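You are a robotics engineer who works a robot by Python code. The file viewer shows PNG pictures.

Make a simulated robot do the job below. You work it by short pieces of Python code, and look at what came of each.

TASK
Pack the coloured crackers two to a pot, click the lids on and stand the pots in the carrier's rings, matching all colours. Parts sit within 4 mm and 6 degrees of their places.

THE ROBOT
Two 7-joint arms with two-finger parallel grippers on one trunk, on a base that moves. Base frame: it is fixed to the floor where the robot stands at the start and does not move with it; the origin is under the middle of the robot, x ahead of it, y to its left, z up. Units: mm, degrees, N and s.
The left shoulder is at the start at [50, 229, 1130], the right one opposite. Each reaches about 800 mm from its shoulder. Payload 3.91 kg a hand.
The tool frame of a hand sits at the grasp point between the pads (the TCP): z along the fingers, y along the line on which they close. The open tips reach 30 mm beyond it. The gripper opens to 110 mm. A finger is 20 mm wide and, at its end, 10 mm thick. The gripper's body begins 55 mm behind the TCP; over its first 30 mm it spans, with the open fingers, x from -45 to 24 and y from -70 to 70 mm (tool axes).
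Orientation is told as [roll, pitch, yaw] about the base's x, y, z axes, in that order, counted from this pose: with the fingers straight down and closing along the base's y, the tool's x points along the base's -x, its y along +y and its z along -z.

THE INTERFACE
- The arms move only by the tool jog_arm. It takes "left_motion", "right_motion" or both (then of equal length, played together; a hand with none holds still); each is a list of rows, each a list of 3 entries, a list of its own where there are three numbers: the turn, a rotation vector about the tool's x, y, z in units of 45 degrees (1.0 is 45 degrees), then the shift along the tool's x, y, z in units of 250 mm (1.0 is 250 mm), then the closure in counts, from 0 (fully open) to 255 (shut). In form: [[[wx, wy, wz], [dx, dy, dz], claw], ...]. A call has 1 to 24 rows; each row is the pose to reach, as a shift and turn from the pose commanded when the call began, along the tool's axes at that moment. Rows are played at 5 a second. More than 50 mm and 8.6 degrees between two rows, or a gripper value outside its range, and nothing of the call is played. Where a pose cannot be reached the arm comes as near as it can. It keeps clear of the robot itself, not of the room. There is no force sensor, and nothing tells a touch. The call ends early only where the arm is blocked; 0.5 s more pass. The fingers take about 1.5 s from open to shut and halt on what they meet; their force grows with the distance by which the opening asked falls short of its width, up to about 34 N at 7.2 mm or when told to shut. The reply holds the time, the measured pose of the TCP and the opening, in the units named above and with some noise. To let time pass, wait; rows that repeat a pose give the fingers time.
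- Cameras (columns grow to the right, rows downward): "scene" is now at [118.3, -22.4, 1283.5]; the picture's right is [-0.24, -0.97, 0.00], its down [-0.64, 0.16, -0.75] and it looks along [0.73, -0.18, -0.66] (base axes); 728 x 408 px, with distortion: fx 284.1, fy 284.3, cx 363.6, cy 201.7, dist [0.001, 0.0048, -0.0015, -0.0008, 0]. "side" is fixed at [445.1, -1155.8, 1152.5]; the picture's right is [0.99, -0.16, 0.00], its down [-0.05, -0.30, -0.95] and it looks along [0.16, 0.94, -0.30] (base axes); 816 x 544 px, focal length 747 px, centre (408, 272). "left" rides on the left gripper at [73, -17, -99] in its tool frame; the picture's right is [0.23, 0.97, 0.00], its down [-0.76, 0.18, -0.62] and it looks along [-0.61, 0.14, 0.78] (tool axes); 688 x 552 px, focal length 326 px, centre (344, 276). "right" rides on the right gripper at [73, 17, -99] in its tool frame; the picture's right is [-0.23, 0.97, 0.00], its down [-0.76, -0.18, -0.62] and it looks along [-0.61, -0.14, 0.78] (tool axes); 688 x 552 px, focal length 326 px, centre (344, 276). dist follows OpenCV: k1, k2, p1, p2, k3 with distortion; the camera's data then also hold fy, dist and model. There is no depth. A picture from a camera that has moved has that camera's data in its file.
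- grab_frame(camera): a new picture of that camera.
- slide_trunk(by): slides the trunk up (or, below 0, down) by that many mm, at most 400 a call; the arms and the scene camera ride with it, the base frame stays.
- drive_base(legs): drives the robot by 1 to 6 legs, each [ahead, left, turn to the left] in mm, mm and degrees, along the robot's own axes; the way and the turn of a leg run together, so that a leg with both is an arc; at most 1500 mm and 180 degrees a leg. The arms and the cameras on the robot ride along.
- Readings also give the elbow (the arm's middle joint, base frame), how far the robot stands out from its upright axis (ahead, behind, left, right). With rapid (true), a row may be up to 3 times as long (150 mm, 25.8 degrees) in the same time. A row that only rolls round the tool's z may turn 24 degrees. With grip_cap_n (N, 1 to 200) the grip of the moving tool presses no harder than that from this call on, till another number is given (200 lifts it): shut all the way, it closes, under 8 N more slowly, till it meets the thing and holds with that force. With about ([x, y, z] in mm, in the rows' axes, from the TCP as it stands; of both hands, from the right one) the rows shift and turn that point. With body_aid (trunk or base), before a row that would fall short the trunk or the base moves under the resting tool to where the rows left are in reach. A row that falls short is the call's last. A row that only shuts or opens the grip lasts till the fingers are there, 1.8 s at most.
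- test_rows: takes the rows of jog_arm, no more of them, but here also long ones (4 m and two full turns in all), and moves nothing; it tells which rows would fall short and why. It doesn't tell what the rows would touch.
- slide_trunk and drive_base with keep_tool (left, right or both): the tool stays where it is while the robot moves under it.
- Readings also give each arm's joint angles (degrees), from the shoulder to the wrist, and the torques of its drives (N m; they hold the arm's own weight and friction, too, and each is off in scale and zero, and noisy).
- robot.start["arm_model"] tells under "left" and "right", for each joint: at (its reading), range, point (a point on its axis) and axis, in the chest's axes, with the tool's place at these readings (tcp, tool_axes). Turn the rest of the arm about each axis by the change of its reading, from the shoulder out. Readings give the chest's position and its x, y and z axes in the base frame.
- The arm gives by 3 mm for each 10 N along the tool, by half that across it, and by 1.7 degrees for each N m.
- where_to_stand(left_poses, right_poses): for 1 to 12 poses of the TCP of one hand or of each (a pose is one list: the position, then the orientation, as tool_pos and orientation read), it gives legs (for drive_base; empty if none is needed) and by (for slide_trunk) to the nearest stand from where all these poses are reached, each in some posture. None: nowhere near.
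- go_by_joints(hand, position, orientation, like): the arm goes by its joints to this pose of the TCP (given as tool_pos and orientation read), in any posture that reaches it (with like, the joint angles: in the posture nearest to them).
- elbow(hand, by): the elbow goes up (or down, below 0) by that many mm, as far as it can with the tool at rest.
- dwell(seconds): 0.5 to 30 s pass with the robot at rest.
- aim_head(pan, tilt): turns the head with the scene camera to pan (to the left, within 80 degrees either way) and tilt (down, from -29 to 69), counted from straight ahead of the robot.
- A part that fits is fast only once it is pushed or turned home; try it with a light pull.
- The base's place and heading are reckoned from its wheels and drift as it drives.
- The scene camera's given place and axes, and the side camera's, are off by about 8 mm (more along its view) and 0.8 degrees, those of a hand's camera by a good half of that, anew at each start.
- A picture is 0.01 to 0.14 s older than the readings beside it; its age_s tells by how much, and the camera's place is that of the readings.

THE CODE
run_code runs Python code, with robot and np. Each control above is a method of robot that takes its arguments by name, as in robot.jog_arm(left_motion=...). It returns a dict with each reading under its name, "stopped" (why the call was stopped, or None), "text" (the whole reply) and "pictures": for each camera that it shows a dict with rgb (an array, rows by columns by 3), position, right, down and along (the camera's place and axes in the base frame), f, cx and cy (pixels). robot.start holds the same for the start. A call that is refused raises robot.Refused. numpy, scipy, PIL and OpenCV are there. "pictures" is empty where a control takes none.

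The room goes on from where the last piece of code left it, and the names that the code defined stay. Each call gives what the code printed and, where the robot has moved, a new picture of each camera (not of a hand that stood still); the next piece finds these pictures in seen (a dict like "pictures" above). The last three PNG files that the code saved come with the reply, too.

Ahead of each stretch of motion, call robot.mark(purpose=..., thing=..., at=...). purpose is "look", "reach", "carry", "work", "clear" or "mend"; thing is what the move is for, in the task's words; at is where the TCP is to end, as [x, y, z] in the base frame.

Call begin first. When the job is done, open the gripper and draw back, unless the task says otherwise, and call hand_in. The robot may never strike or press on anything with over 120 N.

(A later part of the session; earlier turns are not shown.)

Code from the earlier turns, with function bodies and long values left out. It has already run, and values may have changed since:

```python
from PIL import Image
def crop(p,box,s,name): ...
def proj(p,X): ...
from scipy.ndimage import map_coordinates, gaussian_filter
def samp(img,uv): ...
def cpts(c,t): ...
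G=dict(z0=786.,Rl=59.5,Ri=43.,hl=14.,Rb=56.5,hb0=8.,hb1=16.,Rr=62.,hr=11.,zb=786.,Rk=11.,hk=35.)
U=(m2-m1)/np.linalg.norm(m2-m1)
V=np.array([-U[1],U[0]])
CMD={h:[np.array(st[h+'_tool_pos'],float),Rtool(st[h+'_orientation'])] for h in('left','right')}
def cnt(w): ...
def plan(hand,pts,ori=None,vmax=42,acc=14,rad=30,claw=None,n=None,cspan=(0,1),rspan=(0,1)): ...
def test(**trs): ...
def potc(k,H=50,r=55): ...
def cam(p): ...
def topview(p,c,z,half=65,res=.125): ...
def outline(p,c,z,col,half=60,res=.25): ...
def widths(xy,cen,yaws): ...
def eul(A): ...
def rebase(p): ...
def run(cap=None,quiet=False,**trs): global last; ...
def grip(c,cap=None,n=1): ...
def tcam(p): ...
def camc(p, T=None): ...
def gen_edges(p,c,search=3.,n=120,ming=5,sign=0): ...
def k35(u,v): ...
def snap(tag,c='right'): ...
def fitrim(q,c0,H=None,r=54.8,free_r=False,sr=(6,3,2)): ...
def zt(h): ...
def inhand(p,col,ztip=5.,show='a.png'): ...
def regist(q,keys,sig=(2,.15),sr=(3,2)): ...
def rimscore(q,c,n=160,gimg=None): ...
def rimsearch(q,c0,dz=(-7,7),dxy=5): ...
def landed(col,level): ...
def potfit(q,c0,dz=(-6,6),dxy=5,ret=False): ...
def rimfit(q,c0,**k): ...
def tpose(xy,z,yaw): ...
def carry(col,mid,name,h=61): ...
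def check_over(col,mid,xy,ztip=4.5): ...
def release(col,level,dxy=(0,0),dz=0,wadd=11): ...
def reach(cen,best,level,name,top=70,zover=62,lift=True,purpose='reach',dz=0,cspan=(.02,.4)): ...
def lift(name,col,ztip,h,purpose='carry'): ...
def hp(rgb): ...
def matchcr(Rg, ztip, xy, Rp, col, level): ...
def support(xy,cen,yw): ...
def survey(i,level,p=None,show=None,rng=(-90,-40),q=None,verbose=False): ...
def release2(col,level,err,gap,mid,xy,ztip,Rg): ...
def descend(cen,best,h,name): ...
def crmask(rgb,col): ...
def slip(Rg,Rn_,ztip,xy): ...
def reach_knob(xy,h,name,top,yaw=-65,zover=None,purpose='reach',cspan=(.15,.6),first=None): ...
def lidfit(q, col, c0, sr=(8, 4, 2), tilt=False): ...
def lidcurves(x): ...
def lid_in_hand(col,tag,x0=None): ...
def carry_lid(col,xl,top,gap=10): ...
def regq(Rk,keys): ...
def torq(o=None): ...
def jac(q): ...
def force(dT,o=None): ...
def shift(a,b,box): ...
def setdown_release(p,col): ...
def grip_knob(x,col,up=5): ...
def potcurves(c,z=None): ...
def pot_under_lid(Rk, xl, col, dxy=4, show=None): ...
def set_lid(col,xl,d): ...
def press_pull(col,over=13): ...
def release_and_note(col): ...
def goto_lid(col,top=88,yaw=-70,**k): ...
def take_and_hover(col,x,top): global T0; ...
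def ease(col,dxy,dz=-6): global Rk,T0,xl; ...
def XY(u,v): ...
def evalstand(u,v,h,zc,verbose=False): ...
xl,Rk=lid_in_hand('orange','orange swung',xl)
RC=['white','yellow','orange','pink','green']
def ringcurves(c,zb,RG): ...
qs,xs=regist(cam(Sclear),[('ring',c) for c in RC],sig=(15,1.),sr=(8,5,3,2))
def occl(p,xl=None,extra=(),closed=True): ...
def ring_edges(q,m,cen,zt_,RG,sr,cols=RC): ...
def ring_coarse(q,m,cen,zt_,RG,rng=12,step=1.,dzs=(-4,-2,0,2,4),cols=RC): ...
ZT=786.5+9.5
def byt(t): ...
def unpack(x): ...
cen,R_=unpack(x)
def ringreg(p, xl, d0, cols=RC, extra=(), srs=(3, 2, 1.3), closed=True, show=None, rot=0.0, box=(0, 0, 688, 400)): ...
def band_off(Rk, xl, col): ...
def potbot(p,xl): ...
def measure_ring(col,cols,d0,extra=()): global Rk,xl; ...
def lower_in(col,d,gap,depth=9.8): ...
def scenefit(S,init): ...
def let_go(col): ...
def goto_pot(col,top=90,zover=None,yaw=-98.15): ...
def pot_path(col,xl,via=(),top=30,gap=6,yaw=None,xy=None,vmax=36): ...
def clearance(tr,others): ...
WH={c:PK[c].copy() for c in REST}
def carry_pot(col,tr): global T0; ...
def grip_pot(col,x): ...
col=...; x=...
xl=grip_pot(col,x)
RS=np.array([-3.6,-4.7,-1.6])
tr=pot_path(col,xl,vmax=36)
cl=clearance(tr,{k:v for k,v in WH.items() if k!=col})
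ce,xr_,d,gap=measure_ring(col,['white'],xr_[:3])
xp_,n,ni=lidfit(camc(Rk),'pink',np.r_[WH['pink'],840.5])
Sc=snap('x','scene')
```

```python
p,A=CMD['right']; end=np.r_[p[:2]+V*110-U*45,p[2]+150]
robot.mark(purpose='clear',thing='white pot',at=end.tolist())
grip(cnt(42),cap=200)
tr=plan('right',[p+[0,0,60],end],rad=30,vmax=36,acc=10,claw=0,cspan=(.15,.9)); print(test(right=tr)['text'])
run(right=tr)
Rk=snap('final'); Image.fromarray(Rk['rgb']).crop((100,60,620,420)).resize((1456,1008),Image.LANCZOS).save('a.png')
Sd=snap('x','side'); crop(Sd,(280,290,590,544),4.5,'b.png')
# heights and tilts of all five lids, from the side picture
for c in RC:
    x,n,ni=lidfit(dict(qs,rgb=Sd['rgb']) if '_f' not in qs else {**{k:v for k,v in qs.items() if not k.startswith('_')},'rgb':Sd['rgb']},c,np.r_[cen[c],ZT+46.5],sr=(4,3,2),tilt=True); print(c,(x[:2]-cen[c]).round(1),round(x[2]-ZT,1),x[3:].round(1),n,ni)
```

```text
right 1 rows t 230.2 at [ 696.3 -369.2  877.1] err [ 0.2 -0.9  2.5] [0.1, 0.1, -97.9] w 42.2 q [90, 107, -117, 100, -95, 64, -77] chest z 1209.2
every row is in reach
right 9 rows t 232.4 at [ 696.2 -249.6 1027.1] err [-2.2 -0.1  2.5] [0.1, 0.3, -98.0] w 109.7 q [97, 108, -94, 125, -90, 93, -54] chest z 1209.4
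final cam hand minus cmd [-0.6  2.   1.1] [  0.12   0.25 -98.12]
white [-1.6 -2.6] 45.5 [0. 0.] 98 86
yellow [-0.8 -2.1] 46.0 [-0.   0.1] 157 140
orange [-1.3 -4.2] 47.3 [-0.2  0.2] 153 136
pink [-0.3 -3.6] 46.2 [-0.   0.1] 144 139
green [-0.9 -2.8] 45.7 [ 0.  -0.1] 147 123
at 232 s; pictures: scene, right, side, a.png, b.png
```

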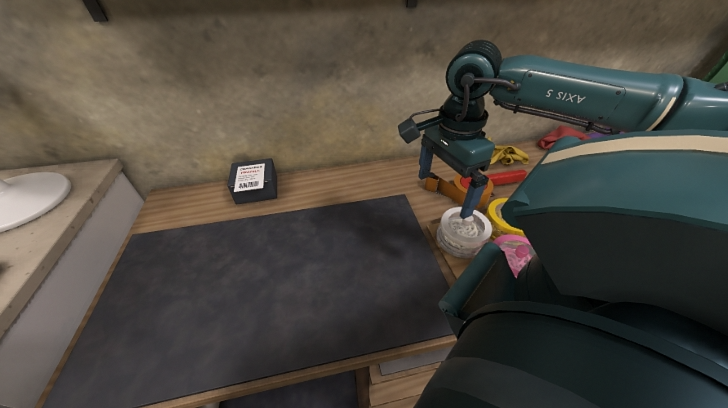

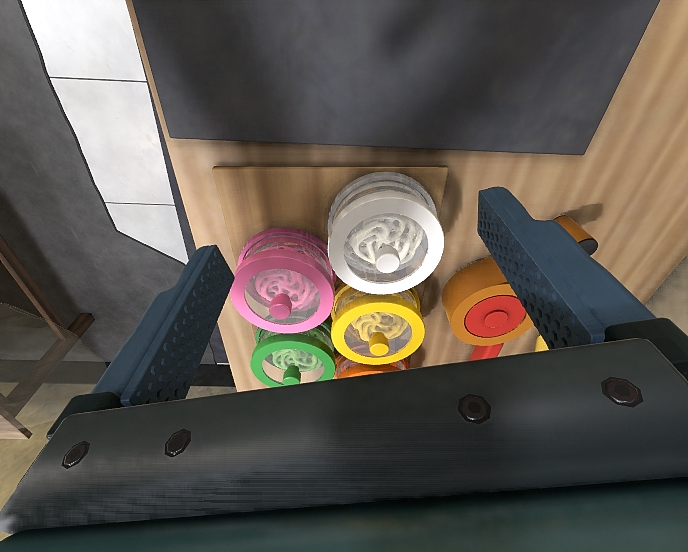

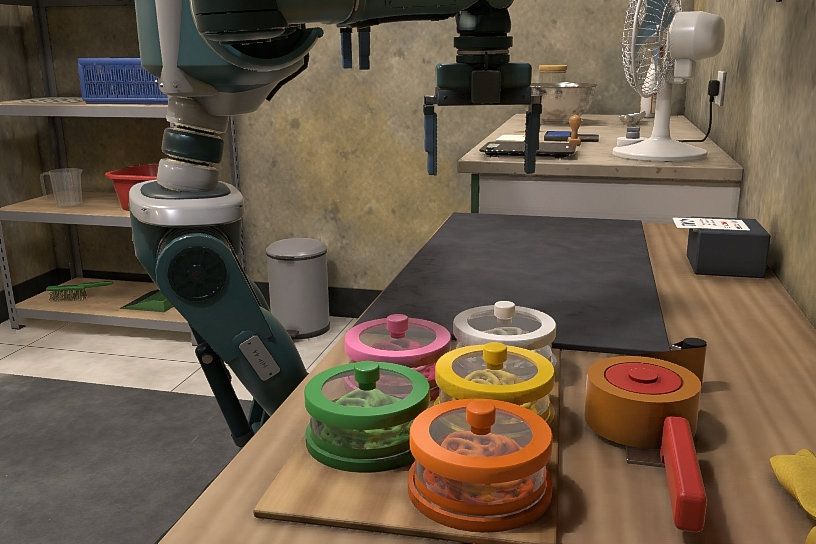

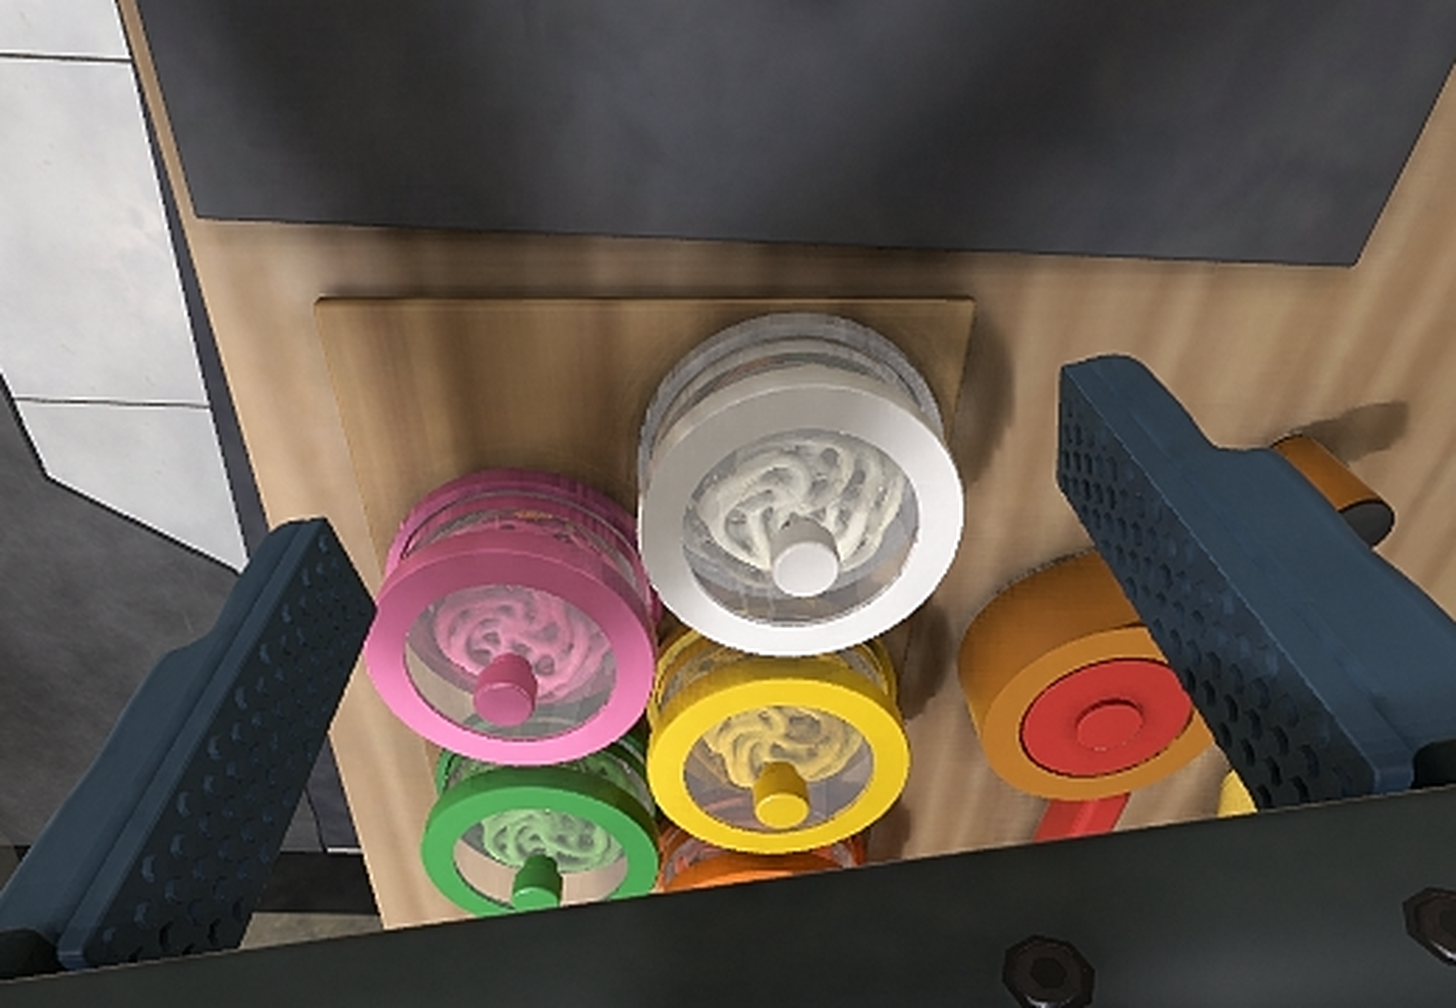

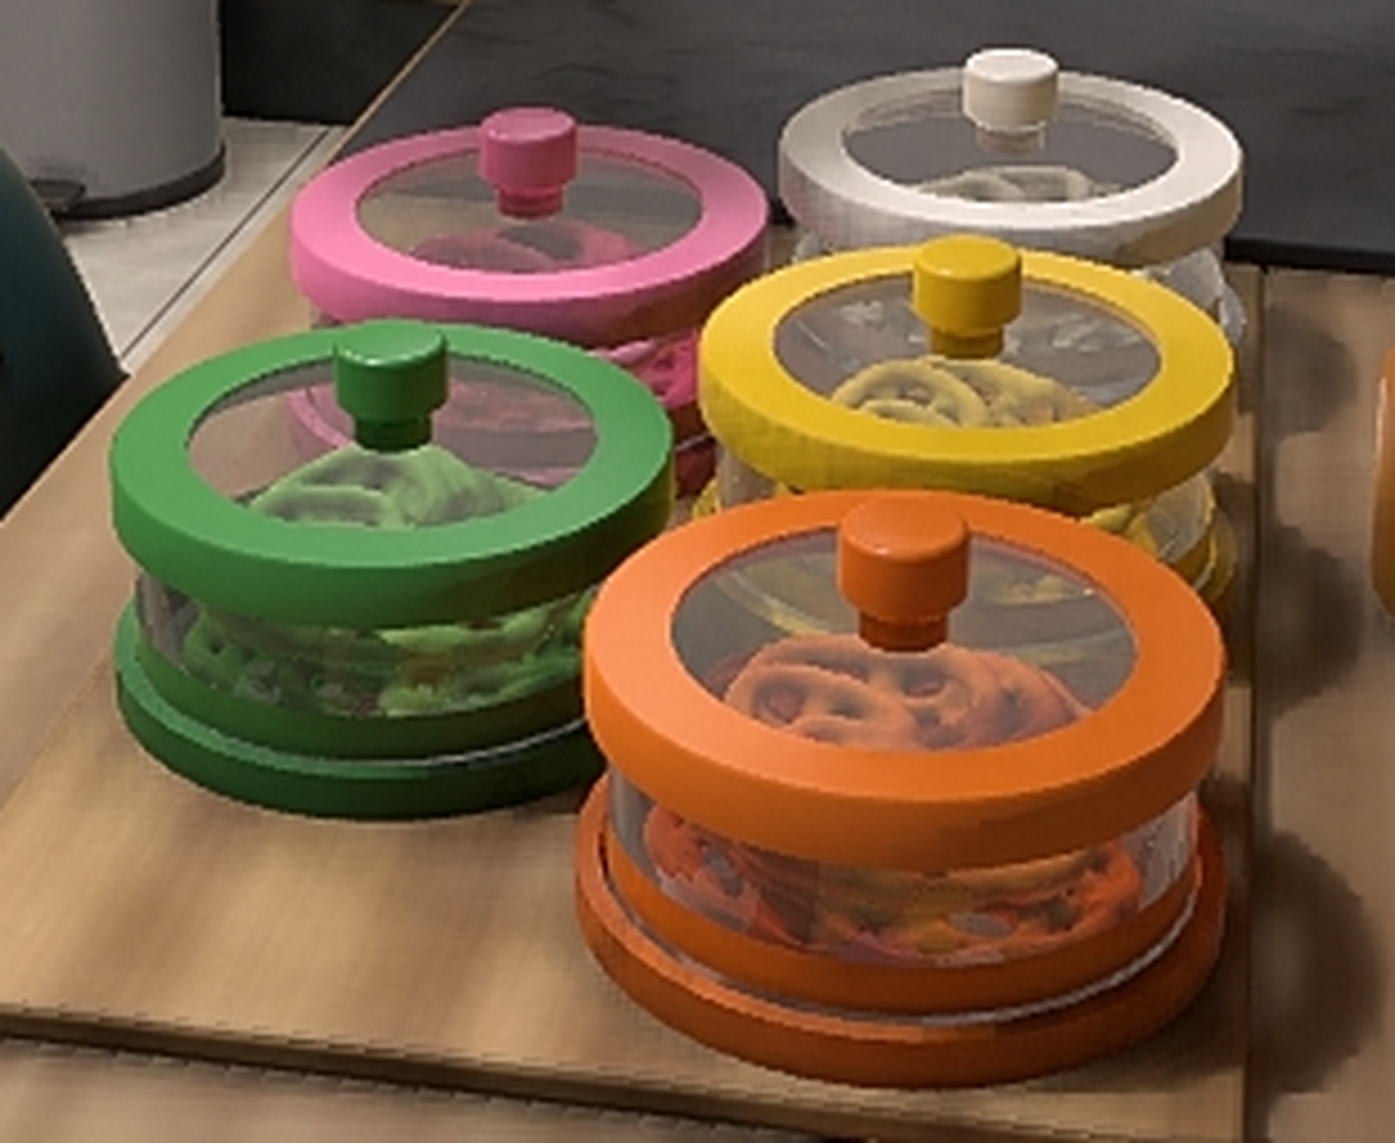

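```python
for c,a,b in[('yellow','yl set','yl press2'),('white','white set','white press'),('green','green set','green press'),('pink','pink set','pink press'),('orange','orange set','orange press')]:
    print(c,'cracker shift set->press',shift(byt(a),byt(b),(290,145,395,195)))
print('orange press -> in ring',shift(byt('orange press'),byt('orange swung'),(290,145,395,195)))
# lid-to-band distance on the near side of the orange and green pots, side picture
q={**{k:v for k,v in qs.items() if not k.startswith('_')},'rgb':Sd['rgb']}
for c,dxy in(('orange',(0,0)),('green',(0,0))):
    c0=cen[c]+[-.5,-1]; az=np.arctan2(q['position'][1]-c0[1],q['position'][0]-c0[0]); t=az+np.radians(np.linspace(-25,10,30))
    out=[]
    for r,zs_ in((G['Rl'],np.arange(24,42,.1)),(G['Rb'],np.arange(4,20,.1))):
        f=q['rgb'].astype(float); prof=np.array([samp(f,proj(q,cpts((*c0,ZT+z,r),t))).mean(0) for z in zs_]); g=np.linalg.norm(np.gradient(gaussian_filter(prof,(3,0)),axis=0),axis=1)
        out.append(round(float(zs_[g.argmax()]),1))
    print(c,'skirt bottom, band top above ring top',out,'distance',round(out[0]-out[1],1))
crop(Sd,(400,440,560,535),9,'a.png'); crop(Sd,(300,385,440,475),9,'b.png')
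```

```text
yellow cracker shift set->press (array([0.58, 0.52]), 0.985)
white cracker shift set->press (array([-0.75,  0.19]), 0.996)
green cracker shift set->press (array([-0.25,  0.1 ]), 0.996)
pink cracker shift set->press (array([-0.02,  1.16]), 0.981)
orange cracker shift set->press (array([0.06, 0.98]), 0.987)
orange press -> in ring (array([-1.36,  1.83]), 0.535)
orange skirt bottom, band top above ring top [32.2, 12.8] distance 19.4
green skirt bottom, band top above ring top [31.3, 10.6] distance 20.7
at 232 s; pictures: a.png, b.png
```

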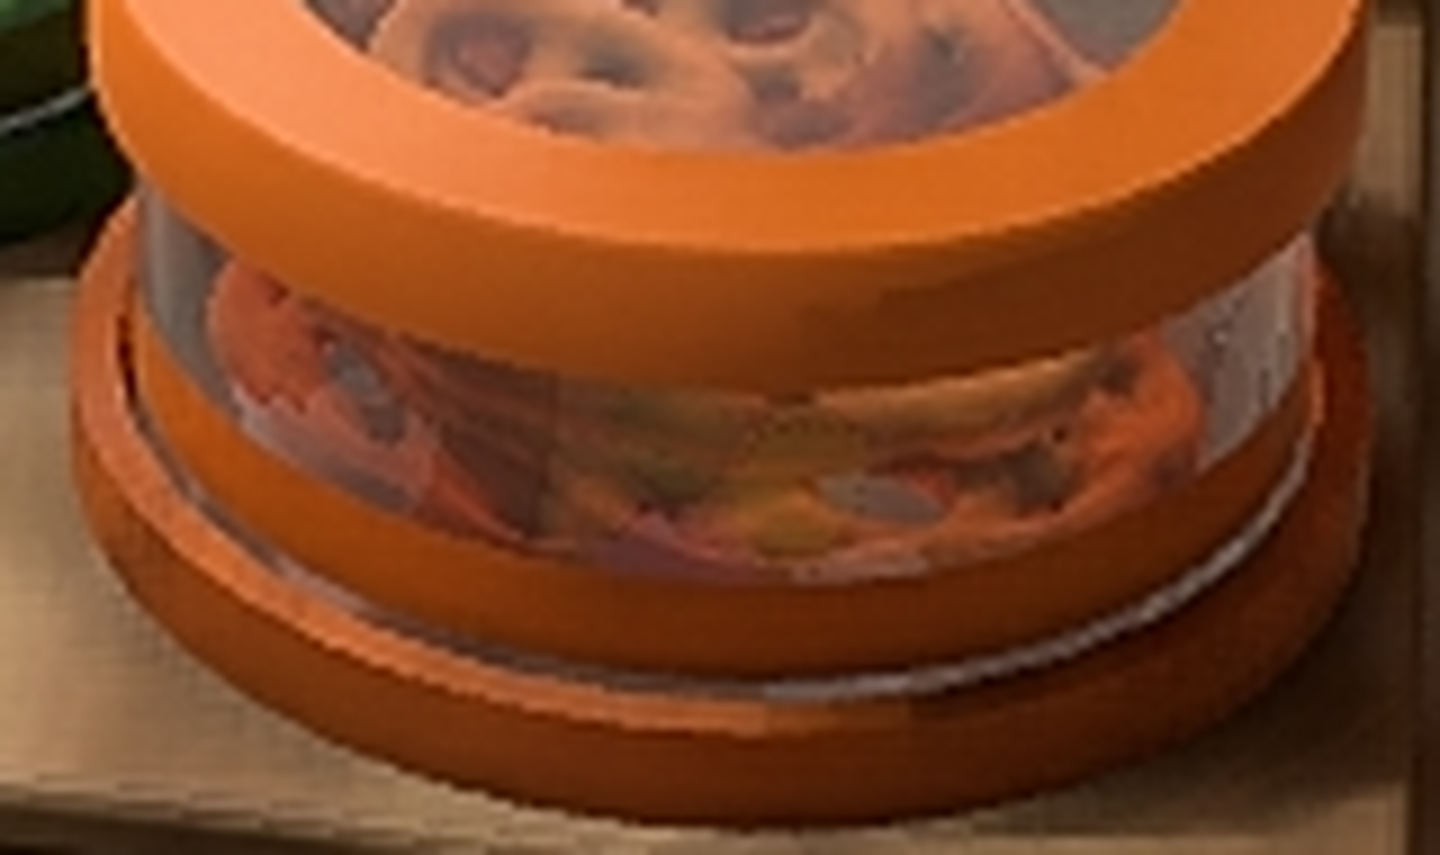

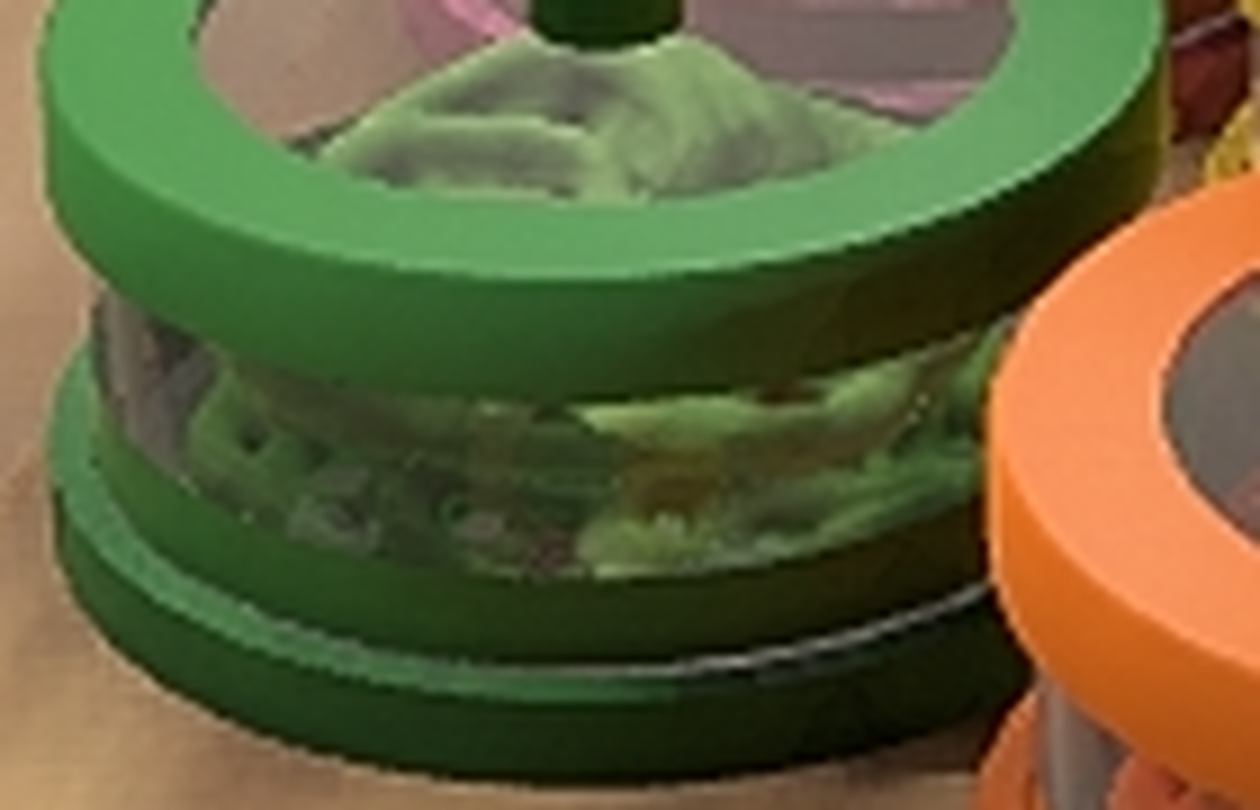

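Request:
hand_in()

```text
Handed in.
```

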